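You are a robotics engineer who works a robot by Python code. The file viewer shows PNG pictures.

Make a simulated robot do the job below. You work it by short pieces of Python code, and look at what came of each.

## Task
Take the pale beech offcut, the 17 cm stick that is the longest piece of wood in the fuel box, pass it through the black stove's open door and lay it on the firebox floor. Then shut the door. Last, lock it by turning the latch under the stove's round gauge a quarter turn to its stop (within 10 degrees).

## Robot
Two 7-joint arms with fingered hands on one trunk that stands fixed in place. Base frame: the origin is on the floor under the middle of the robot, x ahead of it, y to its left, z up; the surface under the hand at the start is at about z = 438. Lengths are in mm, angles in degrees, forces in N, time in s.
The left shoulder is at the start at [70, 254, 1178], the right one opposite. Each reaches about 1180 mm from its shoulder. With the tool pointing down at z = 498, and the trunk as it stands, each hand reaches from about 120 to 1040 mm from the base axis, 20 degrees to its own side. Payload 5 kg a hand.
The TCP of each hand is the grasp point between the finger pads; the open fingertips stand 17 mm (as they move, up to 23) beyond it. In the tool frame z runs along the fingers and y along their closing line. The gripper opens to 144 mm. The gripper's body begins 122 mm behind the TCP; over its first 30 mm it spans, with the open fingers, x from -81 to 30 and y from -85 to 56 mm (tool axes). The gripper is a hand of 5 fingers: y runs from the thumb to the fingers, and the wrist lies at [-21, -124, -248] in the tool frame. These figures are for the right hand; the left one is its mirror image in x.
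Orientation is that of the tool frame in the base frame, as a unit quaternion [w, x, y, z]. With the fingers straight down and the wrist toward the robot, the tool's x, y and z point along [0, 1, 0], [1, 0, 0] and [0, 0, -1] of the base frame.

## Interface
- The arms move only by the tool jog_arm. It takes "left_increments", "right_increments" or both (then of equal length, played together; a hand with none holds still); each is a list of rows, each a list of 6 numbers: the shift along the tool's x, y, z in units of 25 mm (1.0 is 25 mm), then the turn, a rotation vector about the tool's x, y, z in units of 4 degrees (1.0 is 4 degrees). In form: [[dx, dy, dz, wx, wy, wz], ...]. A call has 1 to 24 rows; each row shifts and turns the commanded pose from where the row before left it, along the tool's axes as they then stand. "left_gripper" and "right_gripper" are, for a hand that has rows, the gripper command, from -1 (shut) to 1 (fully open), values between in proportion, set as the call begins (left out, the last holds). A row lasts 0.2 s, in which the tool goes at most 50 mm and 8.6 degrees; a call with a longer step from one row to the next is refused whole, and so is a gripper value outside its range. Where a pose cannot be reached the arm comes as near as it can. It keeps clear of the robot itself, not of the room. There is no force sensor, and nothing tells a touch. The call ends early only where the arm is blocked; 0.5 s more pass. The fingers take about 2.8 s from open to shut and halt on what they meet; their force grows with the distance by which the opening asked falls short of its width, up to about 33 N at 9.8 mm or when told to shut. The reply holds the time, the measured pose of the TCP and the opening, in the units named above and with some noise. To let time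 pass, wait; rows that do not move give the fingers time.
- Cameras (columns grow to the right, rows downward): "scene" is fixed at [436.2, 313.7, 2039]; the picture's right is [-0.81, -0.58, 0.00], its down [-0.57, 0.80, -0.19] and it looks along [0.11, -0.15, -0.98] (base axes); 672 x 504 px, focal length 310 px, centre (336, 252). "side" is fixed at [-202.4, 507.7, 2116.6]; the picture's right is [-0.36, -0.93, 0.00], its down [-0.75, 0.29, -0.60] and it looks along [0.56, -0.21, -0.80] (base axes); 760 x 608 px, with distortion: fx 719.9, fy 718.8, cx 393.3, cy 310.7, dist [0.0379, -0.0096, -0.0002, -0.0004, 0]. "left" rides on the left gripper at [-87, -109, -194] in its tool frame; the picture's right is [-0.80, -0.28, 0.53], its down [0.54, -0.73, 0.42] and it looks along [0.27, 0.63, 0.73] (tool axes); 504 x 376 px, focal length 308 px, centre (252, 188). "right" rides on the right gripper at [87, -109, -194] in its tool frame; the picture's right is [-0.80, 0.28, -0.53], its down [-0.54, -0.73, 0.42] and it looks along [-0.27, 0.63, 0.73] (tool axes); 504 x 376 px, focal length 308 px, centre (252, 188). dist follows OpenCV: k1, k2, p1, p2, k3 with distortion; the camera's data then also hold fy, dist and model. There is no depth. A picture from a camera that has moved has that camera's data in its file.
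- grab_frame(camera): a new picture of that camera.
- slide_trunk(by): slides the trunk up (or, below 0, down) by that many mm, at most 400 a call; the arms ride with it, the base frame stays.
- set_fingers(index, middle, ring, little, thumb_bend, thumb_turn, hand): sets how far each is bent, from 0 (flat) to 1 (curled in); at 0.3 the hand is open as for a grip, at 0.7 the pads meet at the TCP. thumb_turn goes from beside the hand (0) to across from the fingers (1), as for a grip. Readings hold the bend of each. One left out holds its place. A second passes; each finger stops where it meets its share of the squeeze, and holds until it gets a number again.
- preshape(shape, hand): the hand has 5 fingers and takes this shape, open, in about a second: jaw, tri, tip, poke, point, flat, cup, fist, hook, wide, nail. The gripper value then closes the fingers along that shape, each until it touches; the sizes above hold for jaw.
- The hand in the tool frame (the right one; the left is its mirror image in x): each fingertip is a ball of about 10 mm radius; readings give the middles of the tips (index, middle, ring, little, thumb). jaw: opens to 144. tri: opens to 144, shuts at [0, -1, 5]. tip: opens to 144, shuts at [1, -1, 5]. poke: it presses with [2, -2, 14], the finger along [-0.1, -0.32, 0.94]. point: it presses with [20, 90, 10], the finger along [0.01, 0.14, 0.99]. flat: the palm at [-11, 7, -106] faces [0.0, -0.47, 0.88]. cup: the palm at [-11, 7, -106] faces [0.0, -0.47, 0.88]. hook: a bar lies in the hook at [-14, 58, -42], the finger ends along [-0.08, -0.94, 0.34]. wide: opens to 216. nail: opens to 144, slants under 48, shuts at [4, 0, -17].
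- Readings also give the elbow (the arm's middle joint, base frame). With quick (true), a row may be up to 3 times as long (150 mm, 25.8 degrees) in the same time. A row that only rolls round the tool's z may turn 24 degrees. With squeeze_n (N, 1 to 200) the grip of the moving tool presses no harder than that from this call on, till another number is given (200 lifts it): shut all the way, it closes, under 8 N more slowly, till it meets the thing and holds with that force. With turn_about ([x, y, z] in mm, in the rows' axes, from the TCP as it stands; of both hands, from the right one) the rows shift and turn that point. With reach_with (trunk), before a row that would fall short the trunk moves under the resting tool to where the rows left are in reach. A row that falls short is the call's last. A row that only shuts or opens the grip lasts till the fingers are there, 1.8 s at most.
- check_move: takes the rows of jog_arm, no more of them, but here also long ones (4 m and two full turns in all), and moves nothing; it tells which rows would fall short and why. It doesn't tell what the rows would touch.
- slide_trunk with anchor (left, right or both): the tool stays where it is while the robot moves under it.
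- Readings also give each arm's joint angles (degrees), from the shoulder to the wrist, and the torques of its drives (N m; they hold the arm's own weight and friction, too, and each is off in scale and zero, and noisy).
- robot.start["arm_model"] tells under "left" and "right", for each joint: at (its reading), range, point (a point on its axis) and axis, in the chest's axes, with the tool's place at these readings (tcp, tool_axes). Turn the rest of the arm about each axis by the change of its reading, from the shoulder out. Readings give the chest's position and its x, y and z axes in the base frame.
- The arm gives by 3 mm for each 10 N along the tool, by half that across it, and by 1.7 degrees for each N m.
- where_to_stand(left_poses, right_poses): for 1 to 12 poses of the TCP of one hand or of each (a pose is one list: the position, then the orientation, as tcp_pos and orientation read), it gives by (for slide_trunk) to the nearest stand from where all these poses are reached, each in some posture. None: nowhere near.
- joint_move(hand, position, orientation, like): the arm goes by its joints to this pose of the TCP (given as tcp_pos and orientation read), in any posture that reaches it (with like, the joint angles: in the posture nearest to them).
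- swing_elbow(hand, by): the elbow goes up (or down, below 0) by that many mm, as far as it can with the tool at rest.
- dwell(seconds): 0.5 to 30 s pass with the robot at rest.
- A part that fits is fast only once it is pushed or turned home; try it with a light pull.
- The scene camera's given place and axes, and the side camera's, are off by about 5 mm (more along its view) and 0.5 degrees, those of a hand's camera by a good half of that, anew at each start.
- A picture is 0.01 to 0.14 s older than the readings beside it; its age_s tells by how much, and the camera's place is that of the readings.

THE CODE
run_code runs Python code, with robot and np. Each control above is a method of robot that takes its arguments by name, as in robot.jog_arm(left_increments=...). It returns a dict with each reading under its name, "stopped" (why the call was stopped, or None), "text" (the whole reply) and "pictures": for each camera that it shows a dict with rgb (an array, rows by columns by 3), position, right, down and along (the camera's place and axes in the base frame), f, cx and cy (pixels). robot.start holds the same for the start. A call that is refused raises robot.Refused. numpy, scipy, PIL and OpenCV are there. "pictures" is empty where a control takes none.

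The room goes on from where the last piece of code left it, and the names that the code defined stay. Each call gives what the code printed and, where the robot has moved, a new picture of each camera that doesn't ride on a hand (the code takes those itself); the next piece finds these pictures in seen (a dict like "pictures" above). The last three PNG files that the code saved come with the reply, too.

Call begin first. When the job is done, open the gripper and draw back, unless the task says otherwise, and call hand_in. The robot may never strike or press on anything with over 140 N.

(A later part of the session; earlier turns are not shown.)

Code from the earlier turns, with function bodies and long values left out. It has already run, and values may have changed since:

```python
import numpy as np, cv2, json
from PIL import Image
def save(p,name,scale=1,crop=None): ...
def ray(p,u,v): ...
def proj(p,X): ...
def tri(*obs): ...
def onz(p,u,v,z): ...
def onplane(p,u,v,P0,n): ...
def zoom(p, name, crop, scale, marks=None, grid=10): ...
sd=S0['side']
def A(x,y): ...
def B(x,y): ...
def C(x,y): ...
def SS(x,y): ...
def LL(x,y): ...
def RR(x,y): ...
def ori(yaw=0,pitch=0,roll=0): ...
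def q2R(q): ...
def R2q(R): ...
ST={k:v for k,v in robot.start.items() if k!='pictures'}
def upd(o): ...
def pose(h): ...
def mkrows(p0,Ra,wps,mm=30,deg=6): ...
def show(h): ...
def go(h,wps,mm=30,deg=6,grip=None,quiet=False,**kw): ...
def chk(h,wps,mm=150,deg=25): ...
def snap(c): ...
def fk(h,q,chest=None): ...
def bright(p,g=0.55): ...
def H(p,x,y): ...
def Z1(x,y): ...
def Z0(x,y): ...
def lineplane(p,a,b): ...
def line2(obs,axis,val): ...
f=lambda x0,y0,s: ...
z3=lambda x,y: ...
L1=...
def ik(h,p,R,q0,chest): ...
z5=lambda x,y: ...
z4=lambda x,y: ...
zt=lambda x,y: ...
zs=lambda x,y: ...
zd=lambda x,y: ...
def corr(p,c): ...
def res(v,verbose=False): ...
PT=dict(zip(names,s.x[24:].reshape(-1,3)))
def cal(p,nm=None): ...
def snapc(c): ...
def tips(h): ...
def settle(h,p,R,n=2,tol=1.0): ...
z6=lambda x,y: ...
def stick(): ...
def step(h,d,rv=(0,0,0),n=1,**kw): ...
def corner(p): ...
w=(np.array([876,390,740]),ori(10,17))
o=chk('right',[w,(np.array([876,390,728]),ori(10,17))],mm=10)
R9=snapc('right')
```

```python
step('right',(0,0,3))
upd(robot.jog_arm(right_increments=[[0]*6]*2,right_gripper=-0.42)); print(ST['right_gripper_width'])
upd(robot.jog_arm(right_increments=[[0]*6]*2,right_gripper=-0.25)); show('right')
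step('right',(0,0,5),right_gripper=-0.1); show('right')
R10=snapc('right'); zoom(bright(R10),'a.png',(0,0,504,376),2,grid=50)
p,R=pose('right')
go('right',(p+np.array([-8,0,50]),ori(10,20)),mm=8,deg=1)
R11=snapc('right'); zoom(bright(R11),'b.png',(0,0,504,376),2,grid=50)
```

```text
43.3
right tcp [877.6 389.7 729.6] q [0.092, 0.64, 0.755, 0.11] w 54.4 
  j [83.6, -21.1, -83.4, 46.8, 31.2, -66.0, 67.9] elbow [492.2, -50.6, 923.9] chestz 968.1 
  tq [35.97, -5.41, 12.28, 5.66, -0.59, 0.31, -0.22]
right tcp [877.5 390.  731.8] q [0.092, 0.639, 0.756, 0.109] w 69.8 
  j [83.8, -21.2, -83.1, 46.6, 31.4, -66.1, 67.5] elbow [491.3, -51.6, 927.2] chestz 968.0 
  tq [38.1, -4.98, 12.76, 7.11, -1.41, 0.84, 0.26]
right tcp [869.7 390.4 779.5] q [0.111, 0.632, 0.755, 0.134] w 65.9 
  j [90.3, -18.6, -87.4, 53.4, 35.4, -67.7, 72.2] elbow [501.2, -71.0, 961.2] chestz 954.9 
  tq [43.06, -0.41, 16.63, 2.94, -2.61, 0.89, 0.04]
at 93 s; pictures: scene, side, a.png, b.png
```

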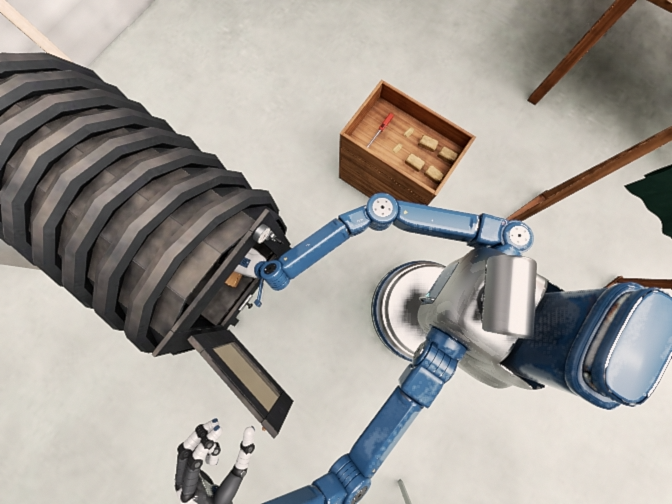

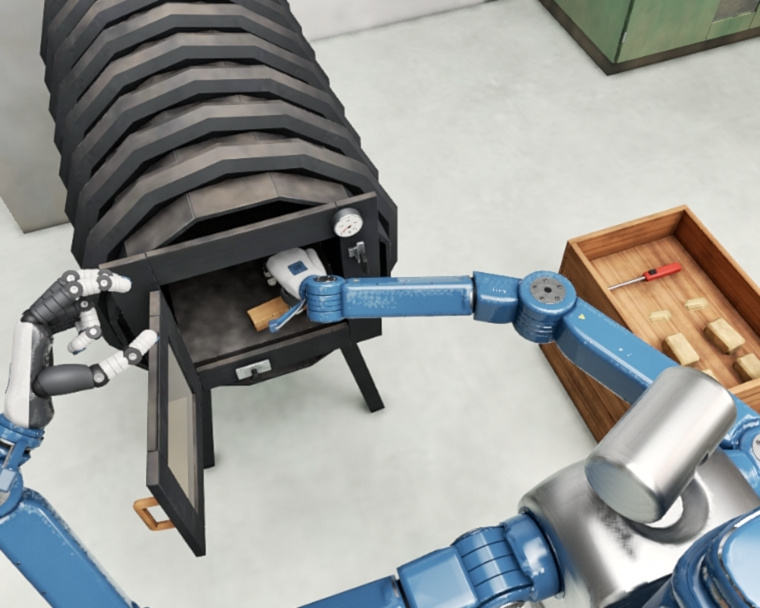

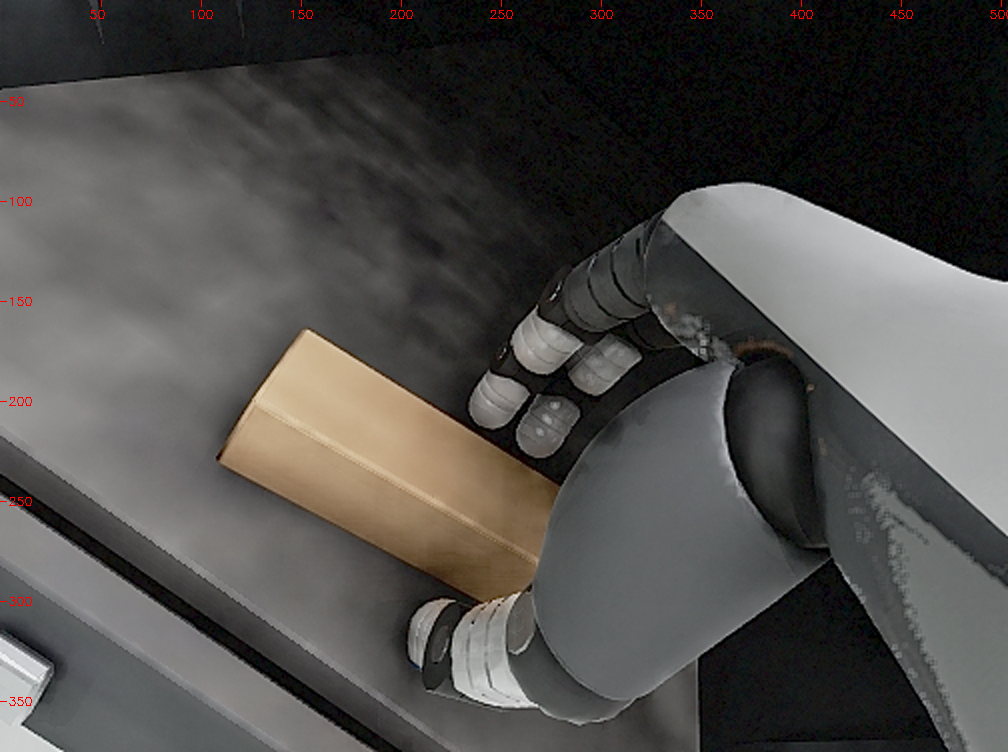

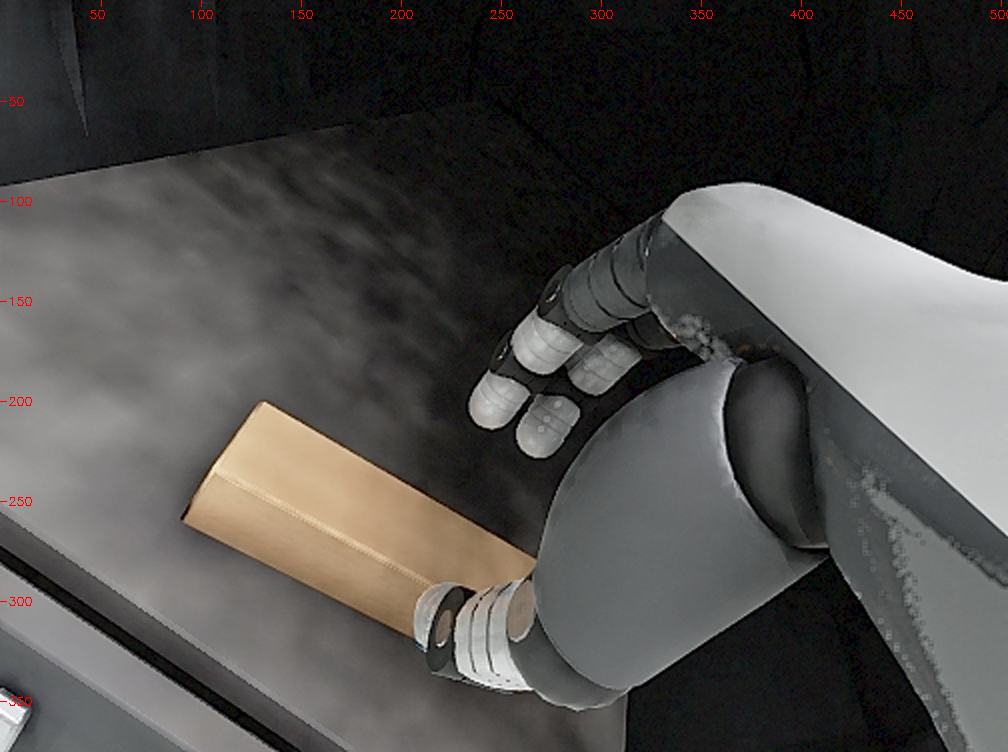

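```python
w=[(np.array([790,405,778]),ori(10,22)),(np.array([630,400,780]),ori(10,22))]
go('right',w,mm=15,deg=2)
R12=snapc('right'); zoom(bright(R12),'a.png',(0,0,504,376),2,grid=50)
w=[(np.array([610,100,800]),ori(25,20)),(np.array([630,-120,820]),ori(25,15))]
o=chk('right',w,mm=60)
if 'fall short' not in o['text']: go('right',w,mm=30,deg=3)
s9=snapc('side'); zoom(bright(s9),'b.png',(140,200,420,480),3,grid=20)
```

```text
right tcp [628.6 399.5 778.7] q [0.126, 0.631, 0.751, 0.149] w 65.9 
  j [89.7, -16.5, -89.2, 89.8, 30.0, -95.7, 92.5] elbow [508.6, -85.9, 959.8] chestz 959.5 
  tq [33.7, -1.07, 21.41, 2.62, -3.02, -0.1, 0.16]
every row is in reach
right fingertips at the last pose, as now bent (base frame): [[664.0, -91.0, 826.0], [676.0, -113.0, 828.0], [619.0, -164.0, 894.0], [622.0, -180.0, 903.0], [594.0, -137.0, 806.0]]
right tcp [ 631.9 -123.3  822.6] q [0.068, 0.533, 0.837, 0.107] w 65.9 
  j [88.5, 57.8, -78.7, 135.4, 53.8, -67.1, 59.2] elbow [348.6, -632.5, 972.6] chestz 973.6 
  tq [27.83, -0.22, 20.83, 0.74, -2.12, 1.54, -0.04]
at 102 s; pictures: scene, side, a.png, b.png
```

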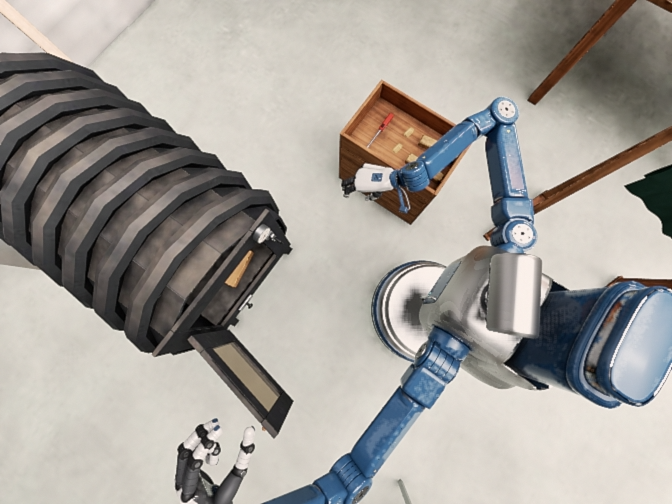

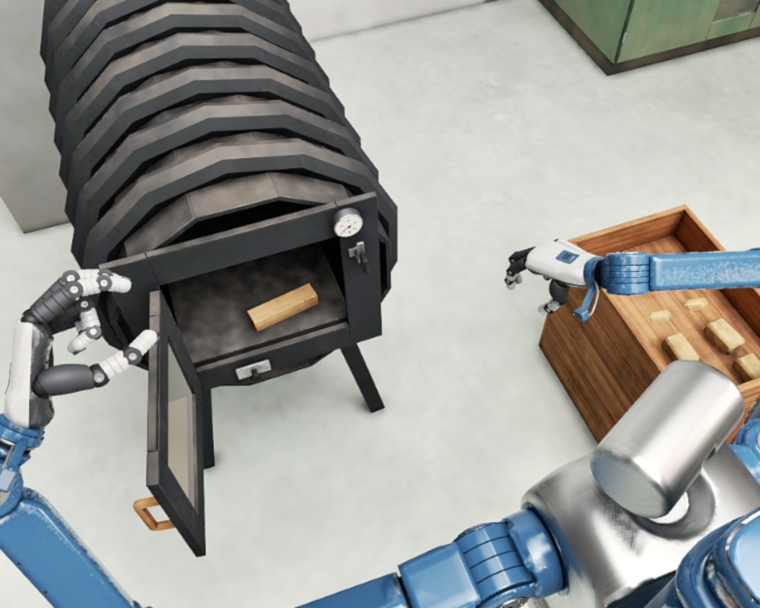

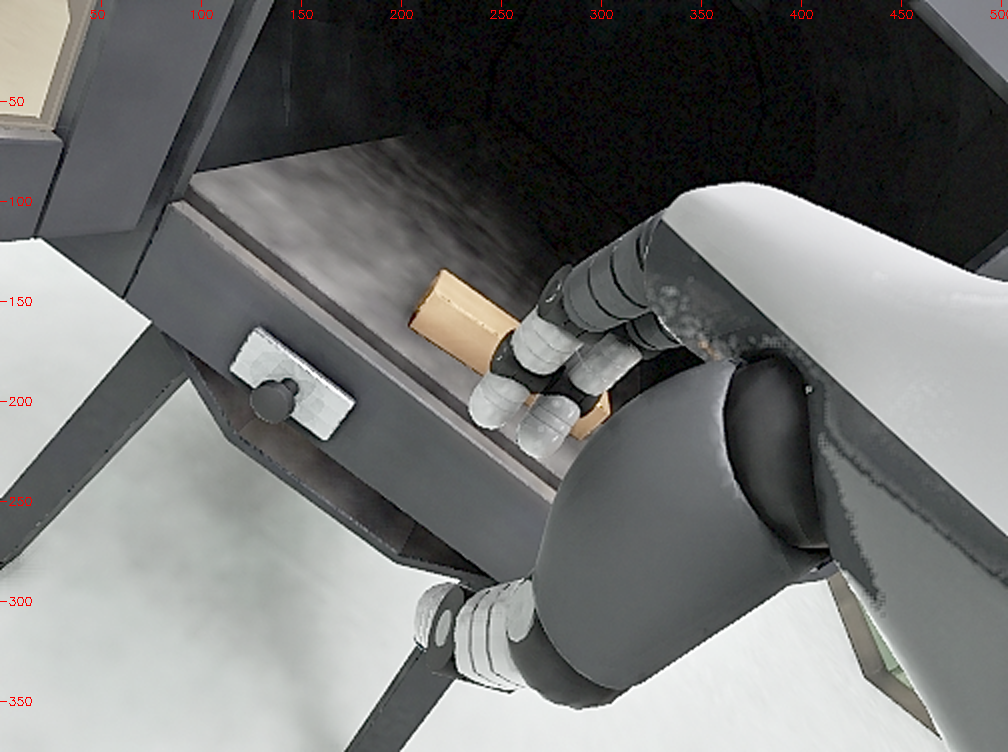

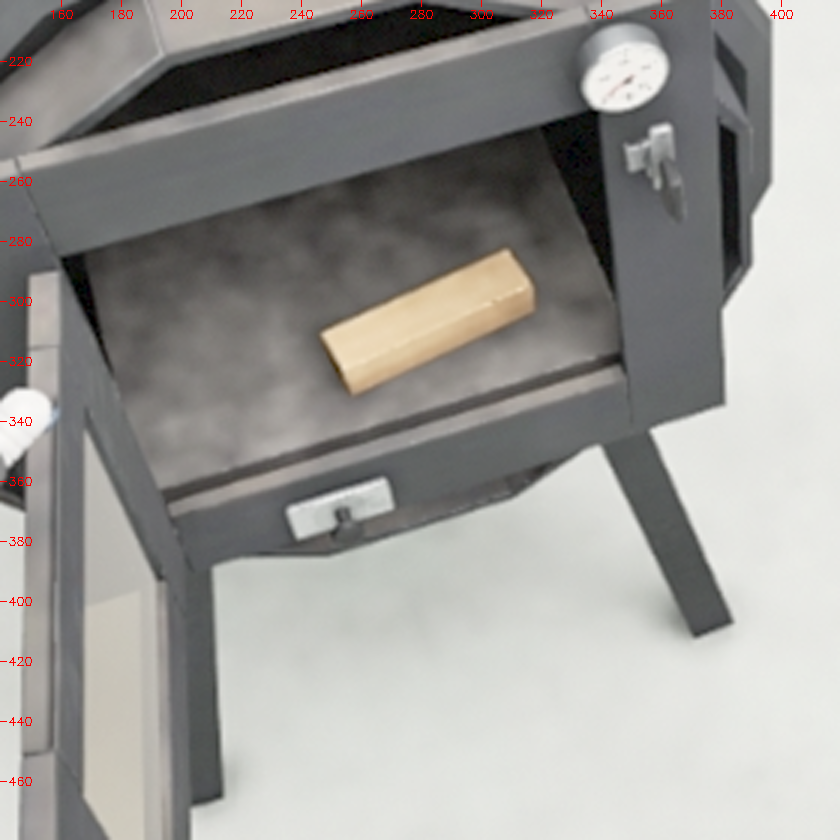

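```python
sdc=cal(sd); L1c=cal(L1)
def zdc(x,y): return (sdc,110+x/4-.5,270+y/4-.5)
print('handle top outer',*tri(zdc(96,942),H(L1c,778,619)))
print('handle bot outer',*tri(zdc(172,1040),H(L1c,815,643)))
HG=np.array([762,650,0.])
def uu(ph): return np.array([-np.sin(np.radians(ph)),-np.cos(np.radians(ph)),0])
def nn(ph): return np.array([-np.cos(np.radians(ph)),np.sin(np.radians(ph)),0])
for nm,uv in [('win top free',(232,782)),('win top hinge',(233,263)),('win bot hinge',(340,492))]:
    X=onplane(*zdc(*uv),HG-16.5*nn(100),nn(100)); print(nm,(X-HG)@uu(100),X[2])
o=upd(robot.slide_trunk(by=150)); print(o['stopped']); show('left'); show('right')
def doorpose(ph,gap,r=280,z=987):
    yaw=np.interp(ph,[0,20,50,100],[-20,-25,-38,-52])
    p=HG+r*uu(ph)+gap*nn(ph); p[2]=z
    return p,ori(yaw,55)
pre=[(np.array([500,830,1200]),ori(-45,55)),doorpose(100,90)]
o=chk('left',pre+[doorpose(a,22) for a in (100,85,70,55,40,25,10,0)])
```

```text
handle top outer [407.9 768.8 906.6] [0.4, 0.4]
handle bot outer [397.8 763.5 809.3] [1.3, 1.3]
win top free 335.69477197645216 965.9786777067625
win top hinge 60.529543173099945 964.4305577707785
win bot hinge 57.1980935635297 739.1211505208798
None
left tcp [ 470.   641.1 1479.9] q [0.668, 0.613, 0.354, -0.229] w 57.6 
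  j [-1.6, 79.4, 55.4, 83.3, 158.4, -62.1, 10.5] elbow [85.1, 719.0, 1065.3] chestz 1121.6 
  tq [14.9, 42.09, 11.31, 5.86, 2.28, 1.66, 0.05]
right tcp [ 631.1 -122.3  972.9] q [0.068, 0.533, 0.837, 0.107] w 65.9 
  j [88.7, 57.9, -78.8, 135.6, 53.9, -67.2, 59.4] elbow [345.6, -633.7, 1123.2] chestz 1121.6 
  tq [28.99, 0.54, 19.75, -0.11, -2.16, 1.22, 0.17]
every row is in reach
left fingertips at the last pose, as now bent (base frame): [[759.0, 347.0, 1016.0], [768.0, 369.0, 1016.0], [684.0, 424.0, 1024.0], [682.0, 443.0, 1028.0], [719.0, 374.0, 952.0]]
at 105 s; pictures: scene, side
```

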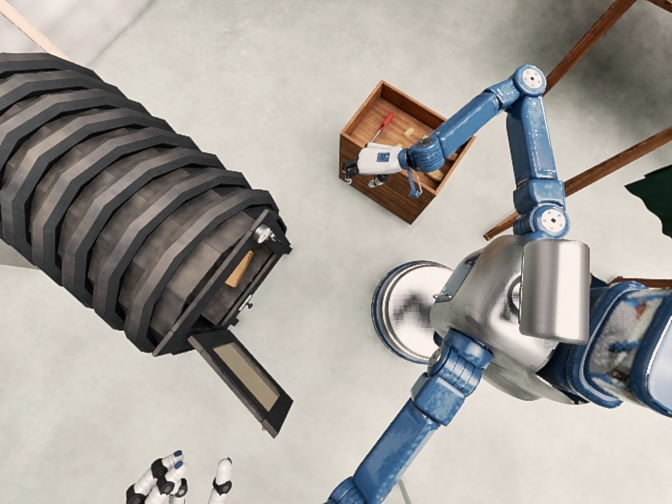

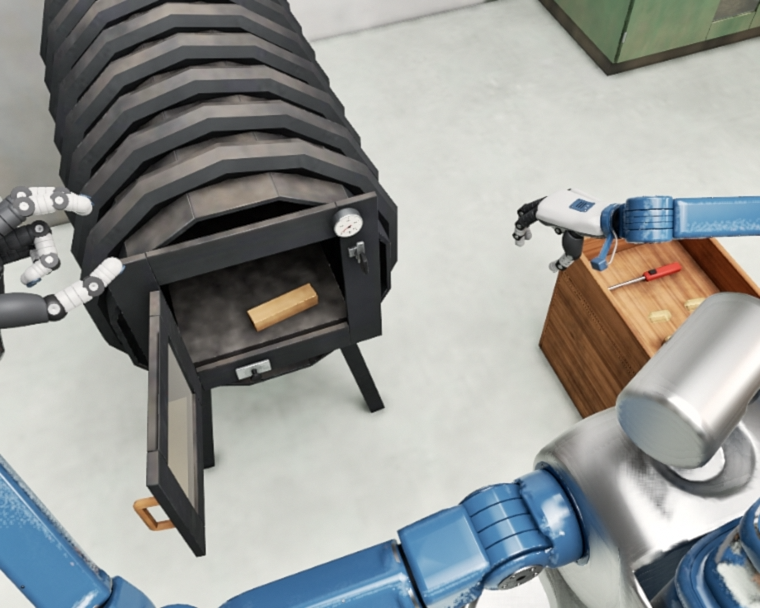

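```python
def doorpose(ph,gap,r=285,z=983):
    yaw=np.interp(ph,[0,20,50,100],[-20,-25,-38,-52])
    p=HG+r*uu(ph)+gap*nn(ph); p[2]=z
    return p,ori(yaw,55)
go('left',[(np.array([500,820,1200]),ori(-45,55))],mm=30,deg=5,grip=-0.9)
go('left',[doorpose(100,75)],mm=20,deg=4)
print(tips('left'))
L3=snapc('left'); zoom(bright(L3,.8),'a.png',(0,0,504,376),2,grid=50,marks=[PT[k] for k in ('door_hi','door_ho','door_fi','door_fo')]+[doorpose(100,0)[0]])
```

```text
left tcp [ 499.4  819.8 1201.3] q [0.429, 0.819, 0.338, 0.175] w 6.5 
  j [15.2, 73.2, 45.6, 58.4, 132.2, -97.6, -54.4] elbow [126.5, 709.3, 1022.6] chestz 1121.5 
  tq [15.46, 45.36, 8.3, 13.72, 3.47, 1.55, 0.17]
left tcp [495.1 774.2 982.6] q [0.436, 0.839, 0.29, 0.15] w 6.5 
  j [5.6, 55.9, 51.0, 64.3, 127.3, -104.6, -65.7] elbow [119.9, 658.4, 886.9] chestz 1123.1 
  tq [16.03, 43.68, 8.1, 16.37, 3.62, 1.07, 0.21]
[[ 493.3  756.5  989.4]
 [ 512.6  771.6  989.6]
 [ 479.3  851.1 1019.6]
 [ 486.8  866.9 1022.6]
 [ 492.2  778.1  968.2]]
at 111 s; pictures: scene, side, a.png
```

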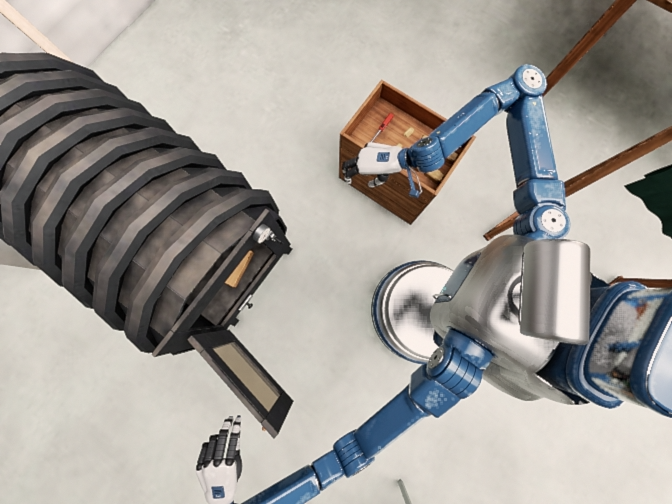

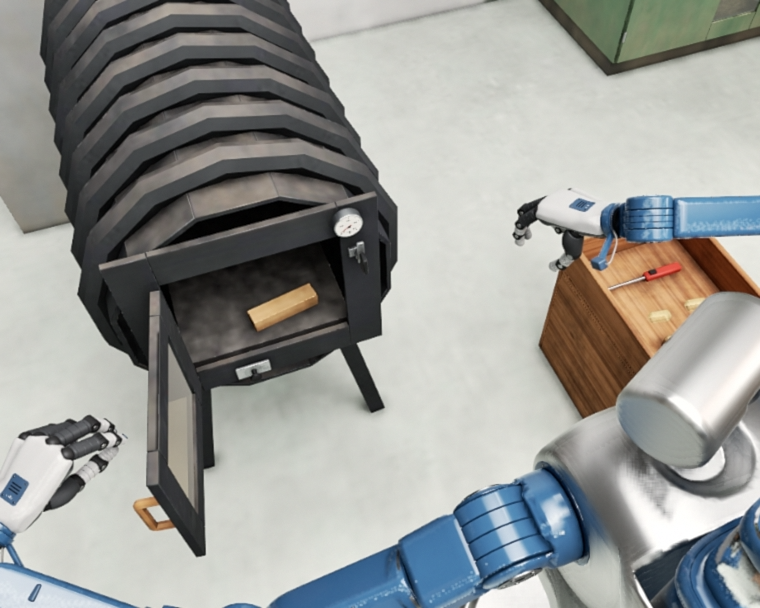

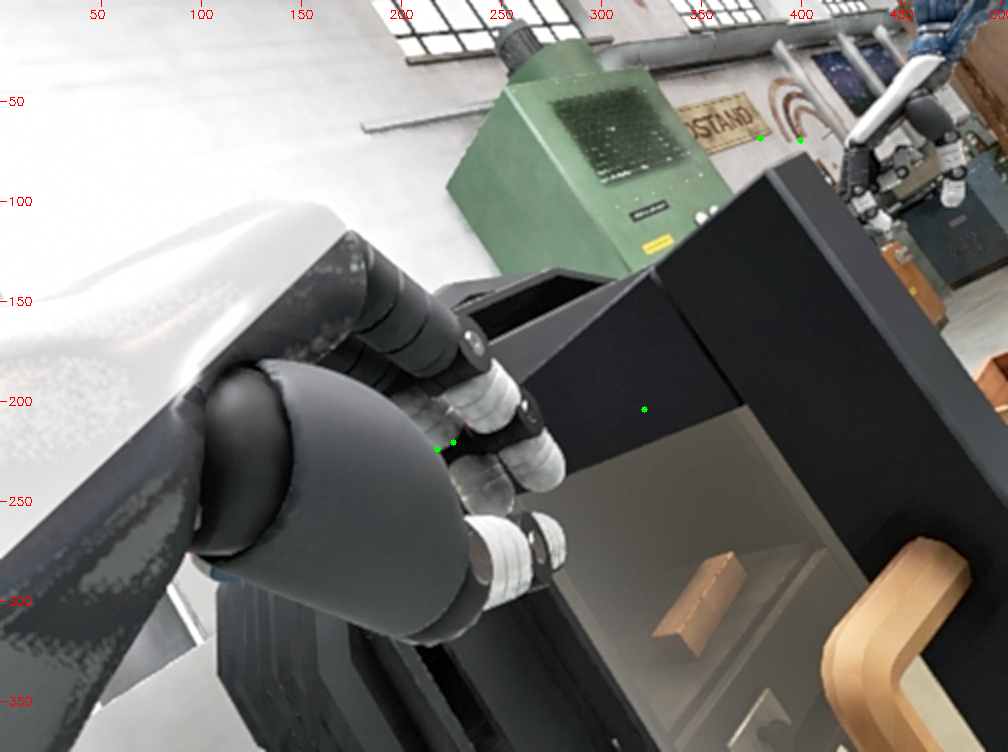

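```python
def door_angle(p,uv,z=1028):
    X=onz(p,*uv,z)-HG; return np.degrees(np.arctan2(-X[0],-X[1])),np.hypot(X[0],X[1])
go('left',[doorpose(100,30)],mm=8,deg=2)
go('left',[doorpose(a,27) for a in (98,96,94,91,88,85,82,80)],mm=8,deg=2)
print(ST['left_fingertips'])
L4=snapc('left'); zoom(bright(L4,.8),'a.png',(0,0,504,376),2,grid=50)
s=snapc('scene'); zoom(bright(s),'b.png',(160,220,360,450),4,grid=20,marks=[HG+398*uu(a)+[0,0,1028] for a in range(0,101,10)])
```

```text
left tcp [484.3 727.5 982.5] q [0.434, 0.84, 0.29, 0.149] w 6.5 
  j [1.9, 50.6, 55.0, 75.8, 126.5, -101.4, -60.6] elbow [100.1, 637.1, 849.6] chestz 1123.1 
  tq [15.35, 40.42, 7.86, 15.84, 3.74, 1.32, 0.14]
left tcp [477.5 628.6 982.1] q [0.428, 0.825, 0.328, 0.171] w 6.7 
  j [-4.5, 39.6, 59.4, 99.1, 122.6, -90.1, -51.8] elbow [60.7, 574.3, 780.6] chestz 1122.7 
  tq [12.19, 33.25, 7.69, 14.47, 3.47, 1.68, 0.15]
[[-12.3, 12.9, 6.6], [12.2, 13.1, 6.5], [35.0, -10.1, -78.8], [50.6, -12.1, -86.9], [0.1, -14.6, 4.3]]
at 116 s; pictures: scene, side, a.png, b.png
```

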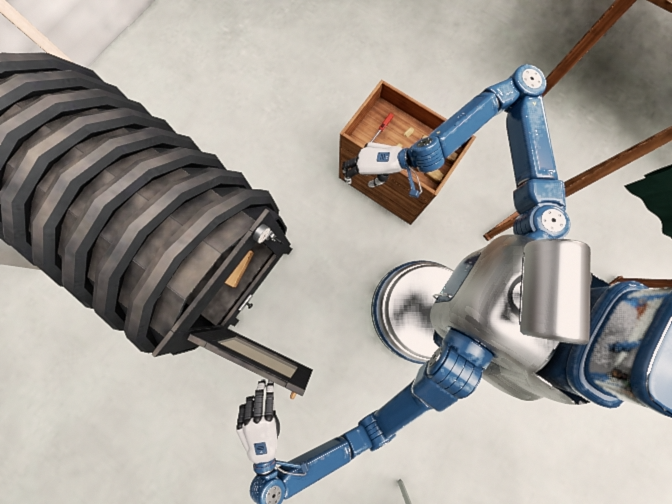

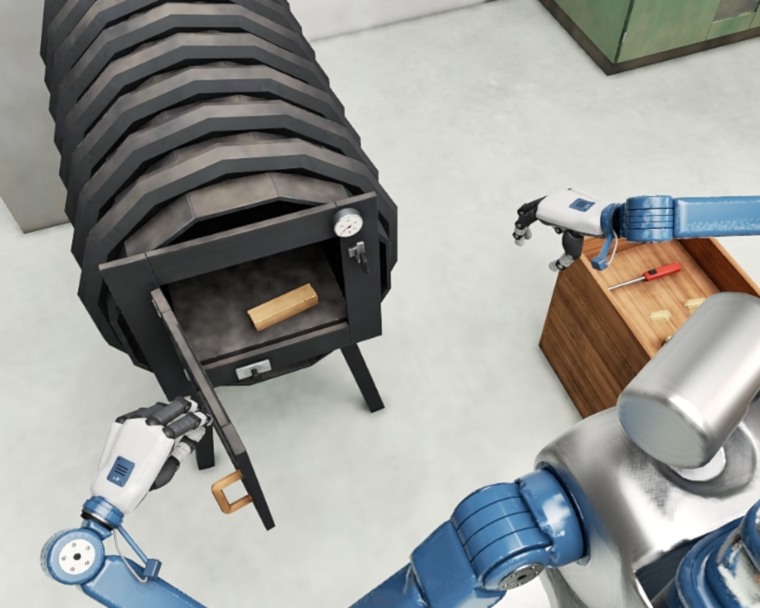

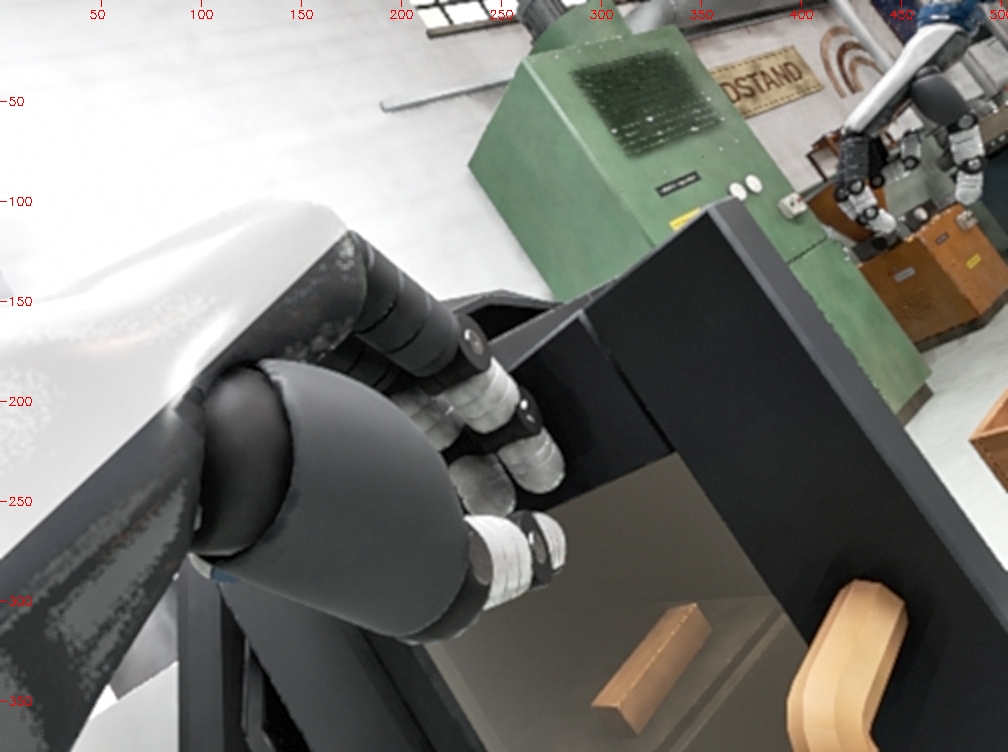

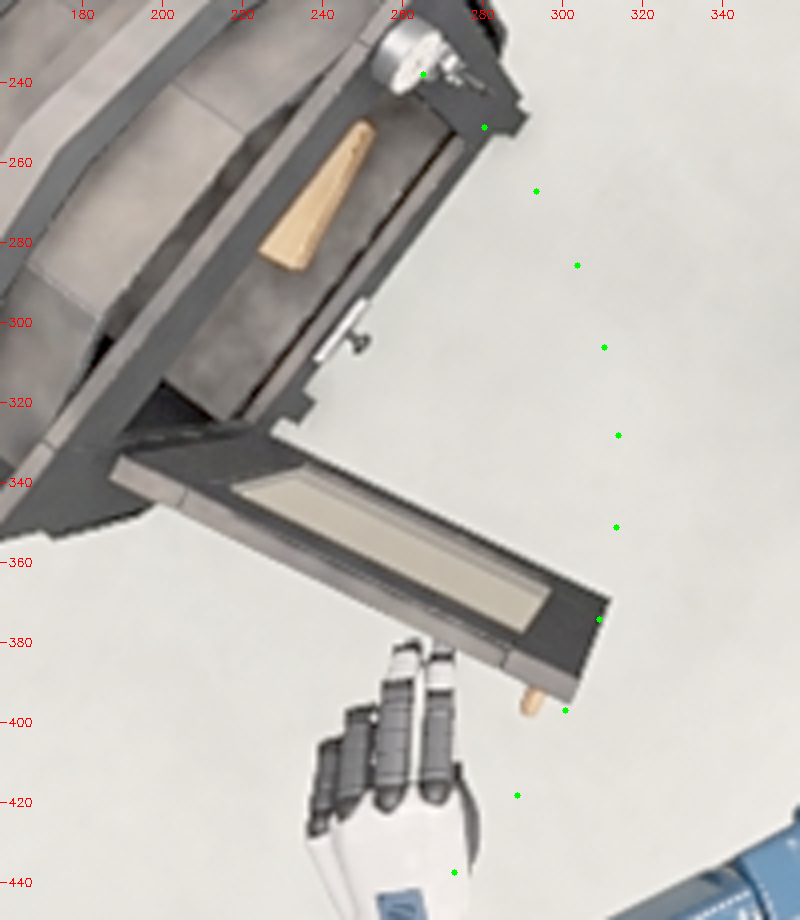

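```python
def gapf(ph): return np.interp(ph,[0,20,50,80],[25,22,23,27])
w=[doorpose(a,gapf(a)) for a in np.arange(78,39,-2.0)]
o=chk('left',w)
if 'fall short' not in o['text']:
    go('left',w,mm=12,deg=2)
    s=snapc('scene'); zoom(bright(s),'a.png',(160,220,400,480),3,grid=20,marks=[HG+398*uu(a)+[0,0,1028] for a in range(0,101,10)])
    w=[doorpose(a,gapf(a)) for a in np.arange(38,9,-2.0)]
    o=chk('left',w)
    if 'fall short' not in o['text']:
        go('left',w,mm=12,deg=2)
        s=snapc('scene'); zoom(bright(s),'b.png',(160,200,340,400),5,grid=20,marks=[HG+398*uu(a)+[0,0,1028] for a in range(0,101,10)])
        L4=snapc('left'); zoom(bright(L4,.8),'c.png',(0,0,504,376),2,grid=50)
```

```text
every row is in reach
left fingertips at the last pose, as now bent (base frame): [[566.0, 429.0, 992.0], [579.0, 449.0, 992.0], [523.0, 513.0, 1021.0], [525.0, 531.0, 1024.0], [558.0, 448.0, 970.0]]
left tcp [560.9 446.7 984.4] q [0.41, 0.783, 0.415, 0.216] w 6.7 
  j [-5.2, 27.8, 45.7, 127.3, 98.4, -64.6, -36.2] elbow [56.7, 494.0, 721.9] chestz 1123.2 
  tq [14.26, 22.03, 7.2, 13.68, 2.34, 2.18, 0.19]
every row is in reach
left fingertips at the last pose, as now bent (base frame): [[699.0, 358.0, 991.0], [707.0, 381.0, 991.0], [640.0, 432.0, 1020.0], [638.0, 450.0, 1023.0], [687.0, 376.0, 969.0]]
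left tcp [692.  374.5 983.1] q [0.384, 0.735, 0.495, 0.258] w 7.2 
  j [6.0, 25.1, 24.4, 128.6, 64.0, -52.5, -19.5] elbow [144.0, 464.9, 711.8] chestz 1122.7 
  tq [22.34, 16.69, 6.54, 16.52, 1.19, 2.67, 0.14]
at 124 s; pictures: scene, side, a.png, b.png, c.png
```

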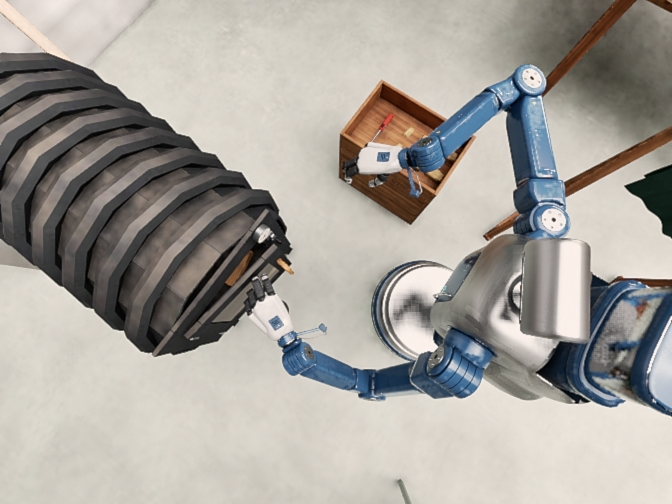

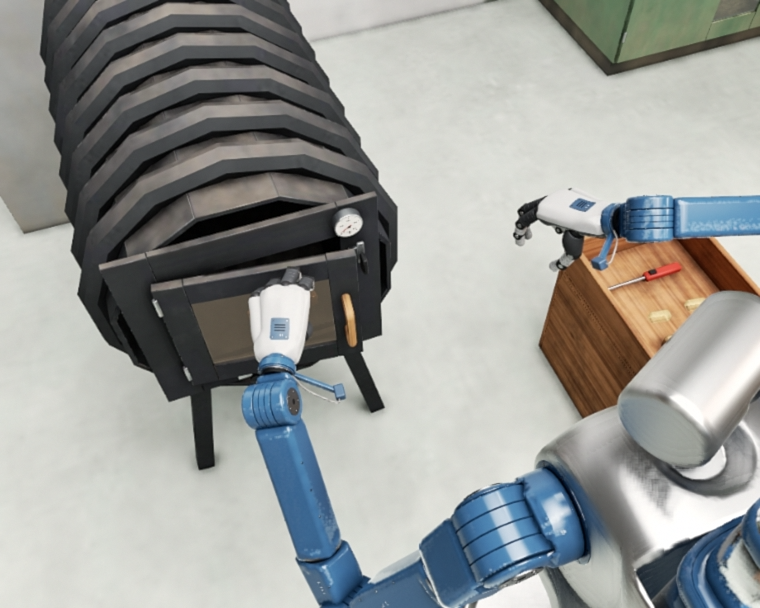

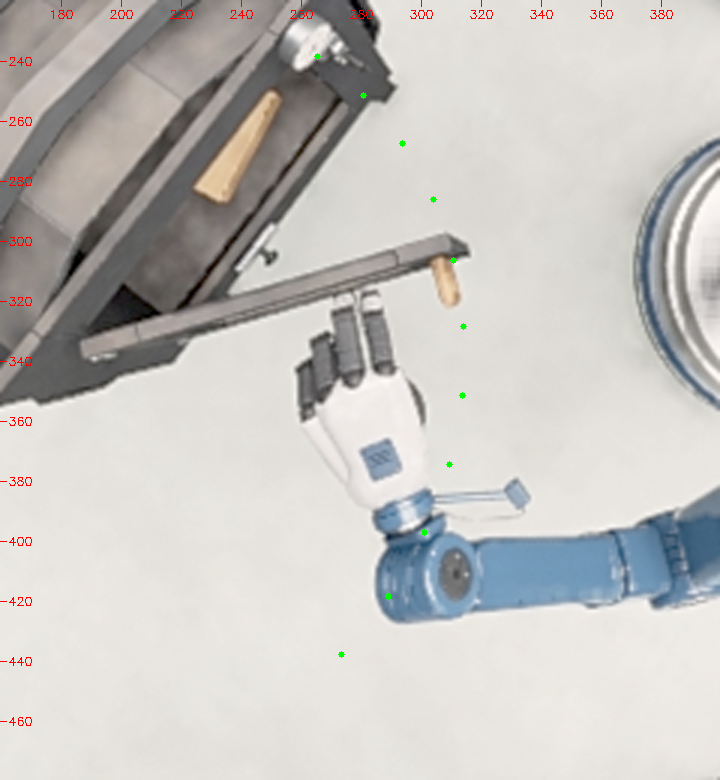

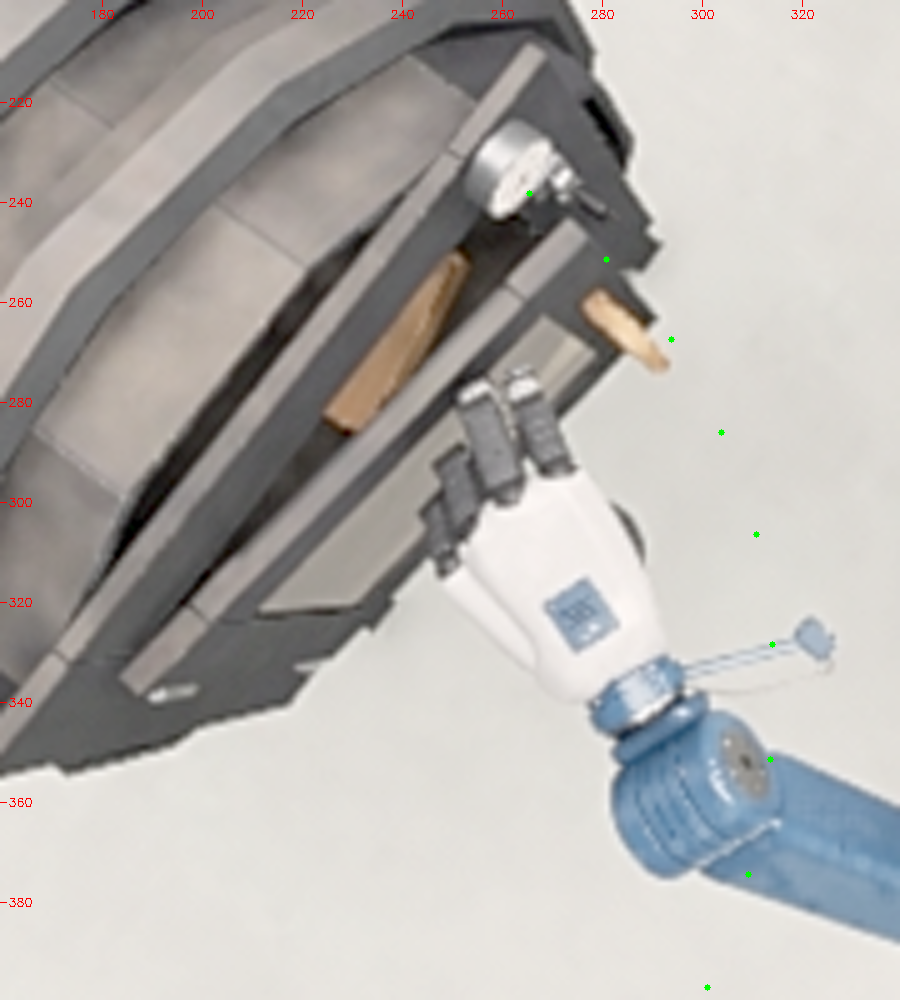

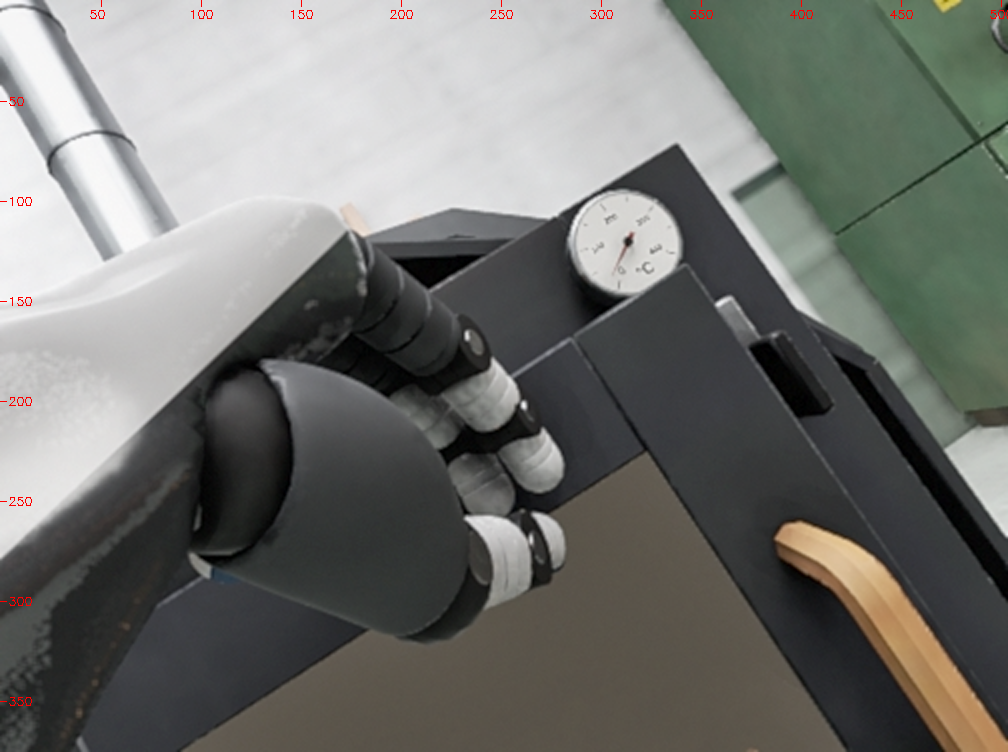

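```python
go('left',[(np.array([716,372,984]),ori(-21,55))],mm=4,deg=1)
t0=np.array(ST['left_joint torques'])
for i in range(10):
    step('left',(3,0,0)); t=np.array(ST['left_joint torques'])
    print(pose('left')[0],(t-t0).round(1),ST['left_fingertips'][:2])
    if t[0]-t0[0]>3.0 or pose('left')[0][0]>742: break
L5=snapc('left'); zoom(bright(L5,.8),'a.png',(0,0,504,376),2,grid=50)
s=snapc('scene'); zoom(bright(s),'b.png',(160,200,340,400),5,grid=20,marks=[HG+398*uu(a)+[0,0,1028] for a in range(0,101,10)])
```

```text
left tcp [716.5 371.7 984.7] q [0.379, 0.729, 0.506, 0.262] w 7.2 
  j [9.0, 24.0, 22.1, 126.8, 59.9, -52.8, -18.3] elbow [169.4, 456.3, 711.8] chestz 1122.7 
  tq [24.62, 15.84, 6.33, 16.67, 1.09, 2.57, 0.19]
[720.2 371.9 984.2] [ 0.6  0.8 -0.2  0.3 -0.2  0.1  0. ] [[-11.8, 13.7, 6.2], [12.9, 13.7, 6.7]]
[722.7 371.9 984.5] [ 0.7  0.6 -0.2 -0.1 -0.2  0.   0.1] [[-11.8, 13.7, 6.2], [12.9, 13.7, 6.7]]
[724.4 370.6 984.5] [ 1.1 -0.  -0.2 -0.  -0.2  0.1 -0. ] [[-11.8, 13.7, 6.2], [12.9, 13.7, 6.7]]
[727.9 372.4 983.8] [ 0.6 -0.2  0.3  0.6 -0.2  0.1 -0. ] [[-11.8, 13.7, 6.2], [12.9, 13.7, 6.7]]
[731.1 371.5 984.1] [ 0.6  0.1 -0.1  0.7 -0.2  0.1  0. ] [[-11.8, 13.7, 6.2], [12.9, 13.7, 6.7]]
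[734.3 372.  984. ] [ 1.8  0.5  0.2  0.2 -0.2 -0.   0. ] [[-11.8, 13.7, 6.2], [12.9, 13.7, 6.7]]
[736.3 370.4 984.8] [ 1.6  0.7  0.  -1.1 -0.4  0.1 -0.1] [[-11.8, 13.7, 6.2], [11.7, 13.0, 4.8]]
[737.1 371.6 985.3] [ 1.6 -0.2  0.2 -2.8 -1.1  0.3 -0.1] [[-11.8, 13.7, 6.2], [11.9, 11.1, 3.5]]
[738.3 369.9 987.1] [ 3.3  0.3  1.1 -6.8 -2.9  0.8 -0.2] [[-11.8, 13.7, 6.2], [13.3, 10.0, 3.8]]
at 132 s; pictures: scene, side, a.png, b.png
```

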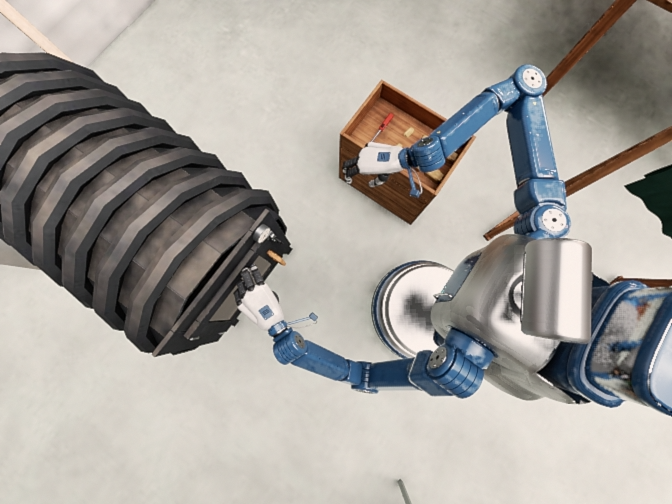

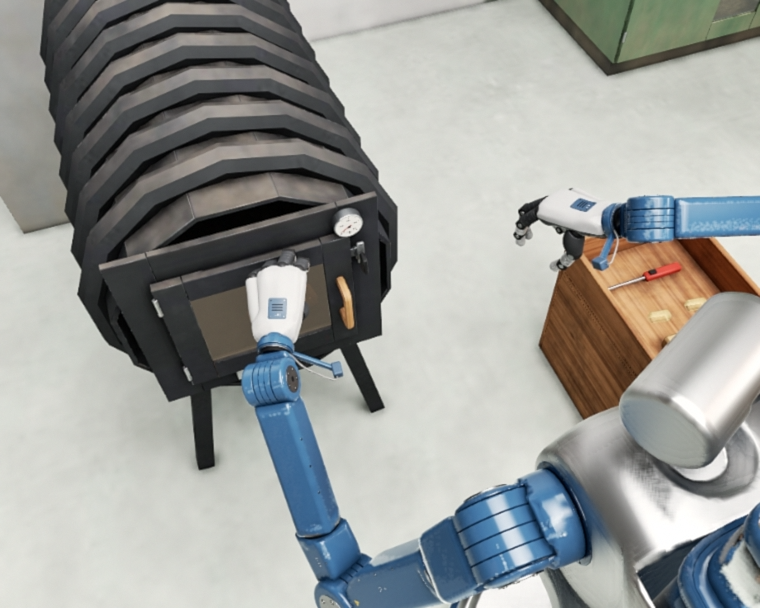

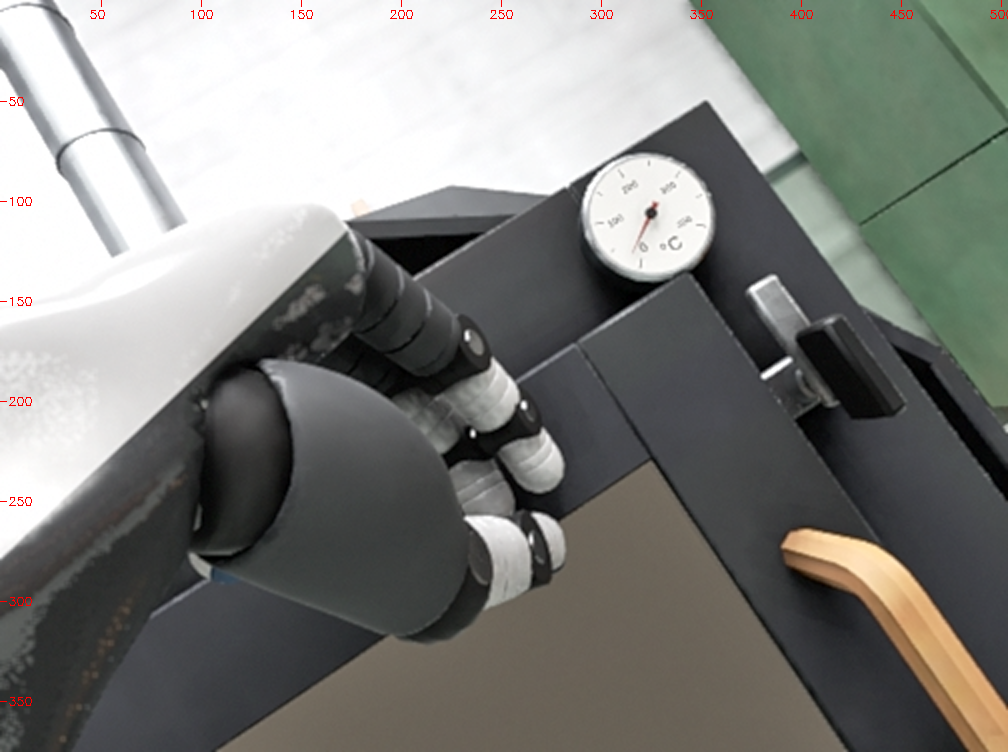

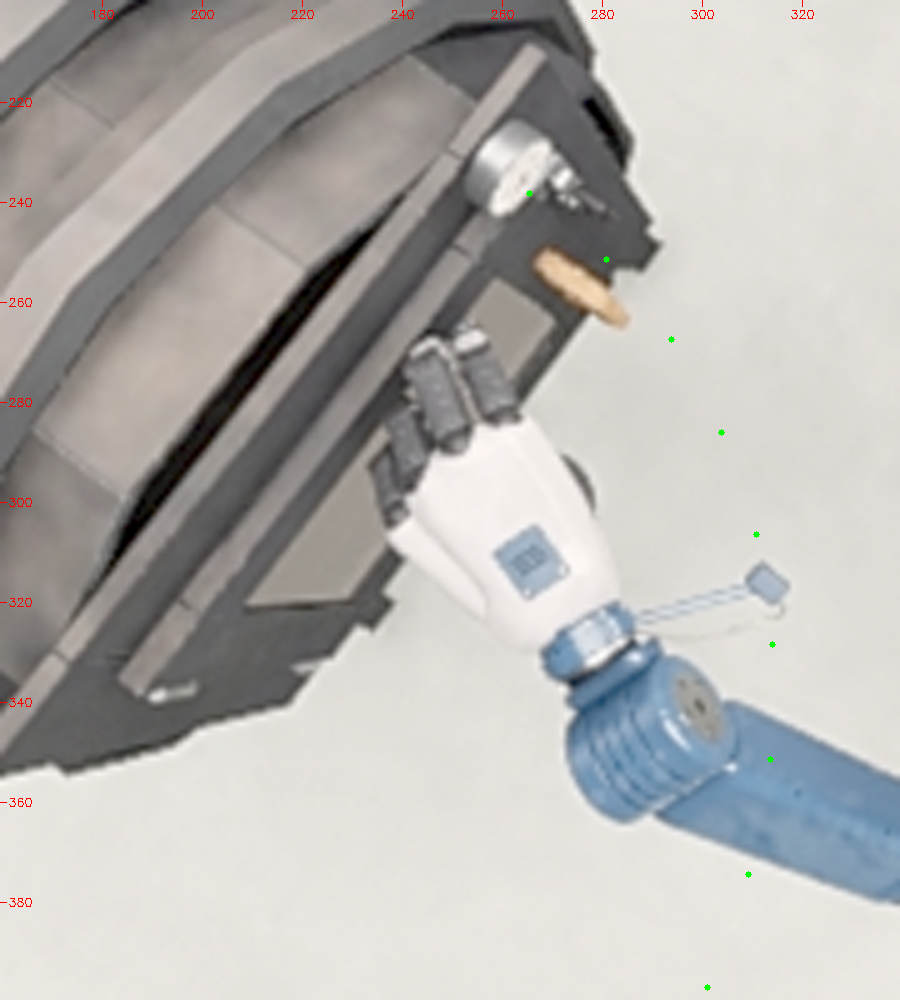

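```python
sA=snapc('side')
step('left',(-10,0,0),n=5)
step('left',(-30,0,0),n=4); show('left')
upd(robot.dwell(seconds=2))
sB=snapc('side')
L6=snapc('left'); zoom(bright(L6,.7),'a.png',(300,90,480,260),6,grid=10)
crop=(300,200,390,345)
ims=[cv2.resize(np.ascontiguousarray(bright(x)['rgb'][crop[1]:crop[3],crop[0]:crop[2]]),None,fx=6,fy=6,interpolation=cv2.INTER_CUBIC) for x in (sA,sB)]
Image.fromarray(np.hstack(ims)).save('b.png')
zoom(bright(L5,.7),'c.png',(330,100,480,240),6,grid=10)
```

```text
left tcp [702.6 371.  983.6] q [0.38, 0.729, 0.505, 0.262] w 7.3 
  j [7.3, 24.1, 23.0, 128.4, 60.3, -52.6, -17.9] elbow [155.3, 457.2, 708.5] chestz 1122.2 
  tq [23.9, 16.79, 6.0, 16.22, 1.12, 2.59, 0.17]
at 137 s; pictures: scene, side, a.png, b.png, c.png
```

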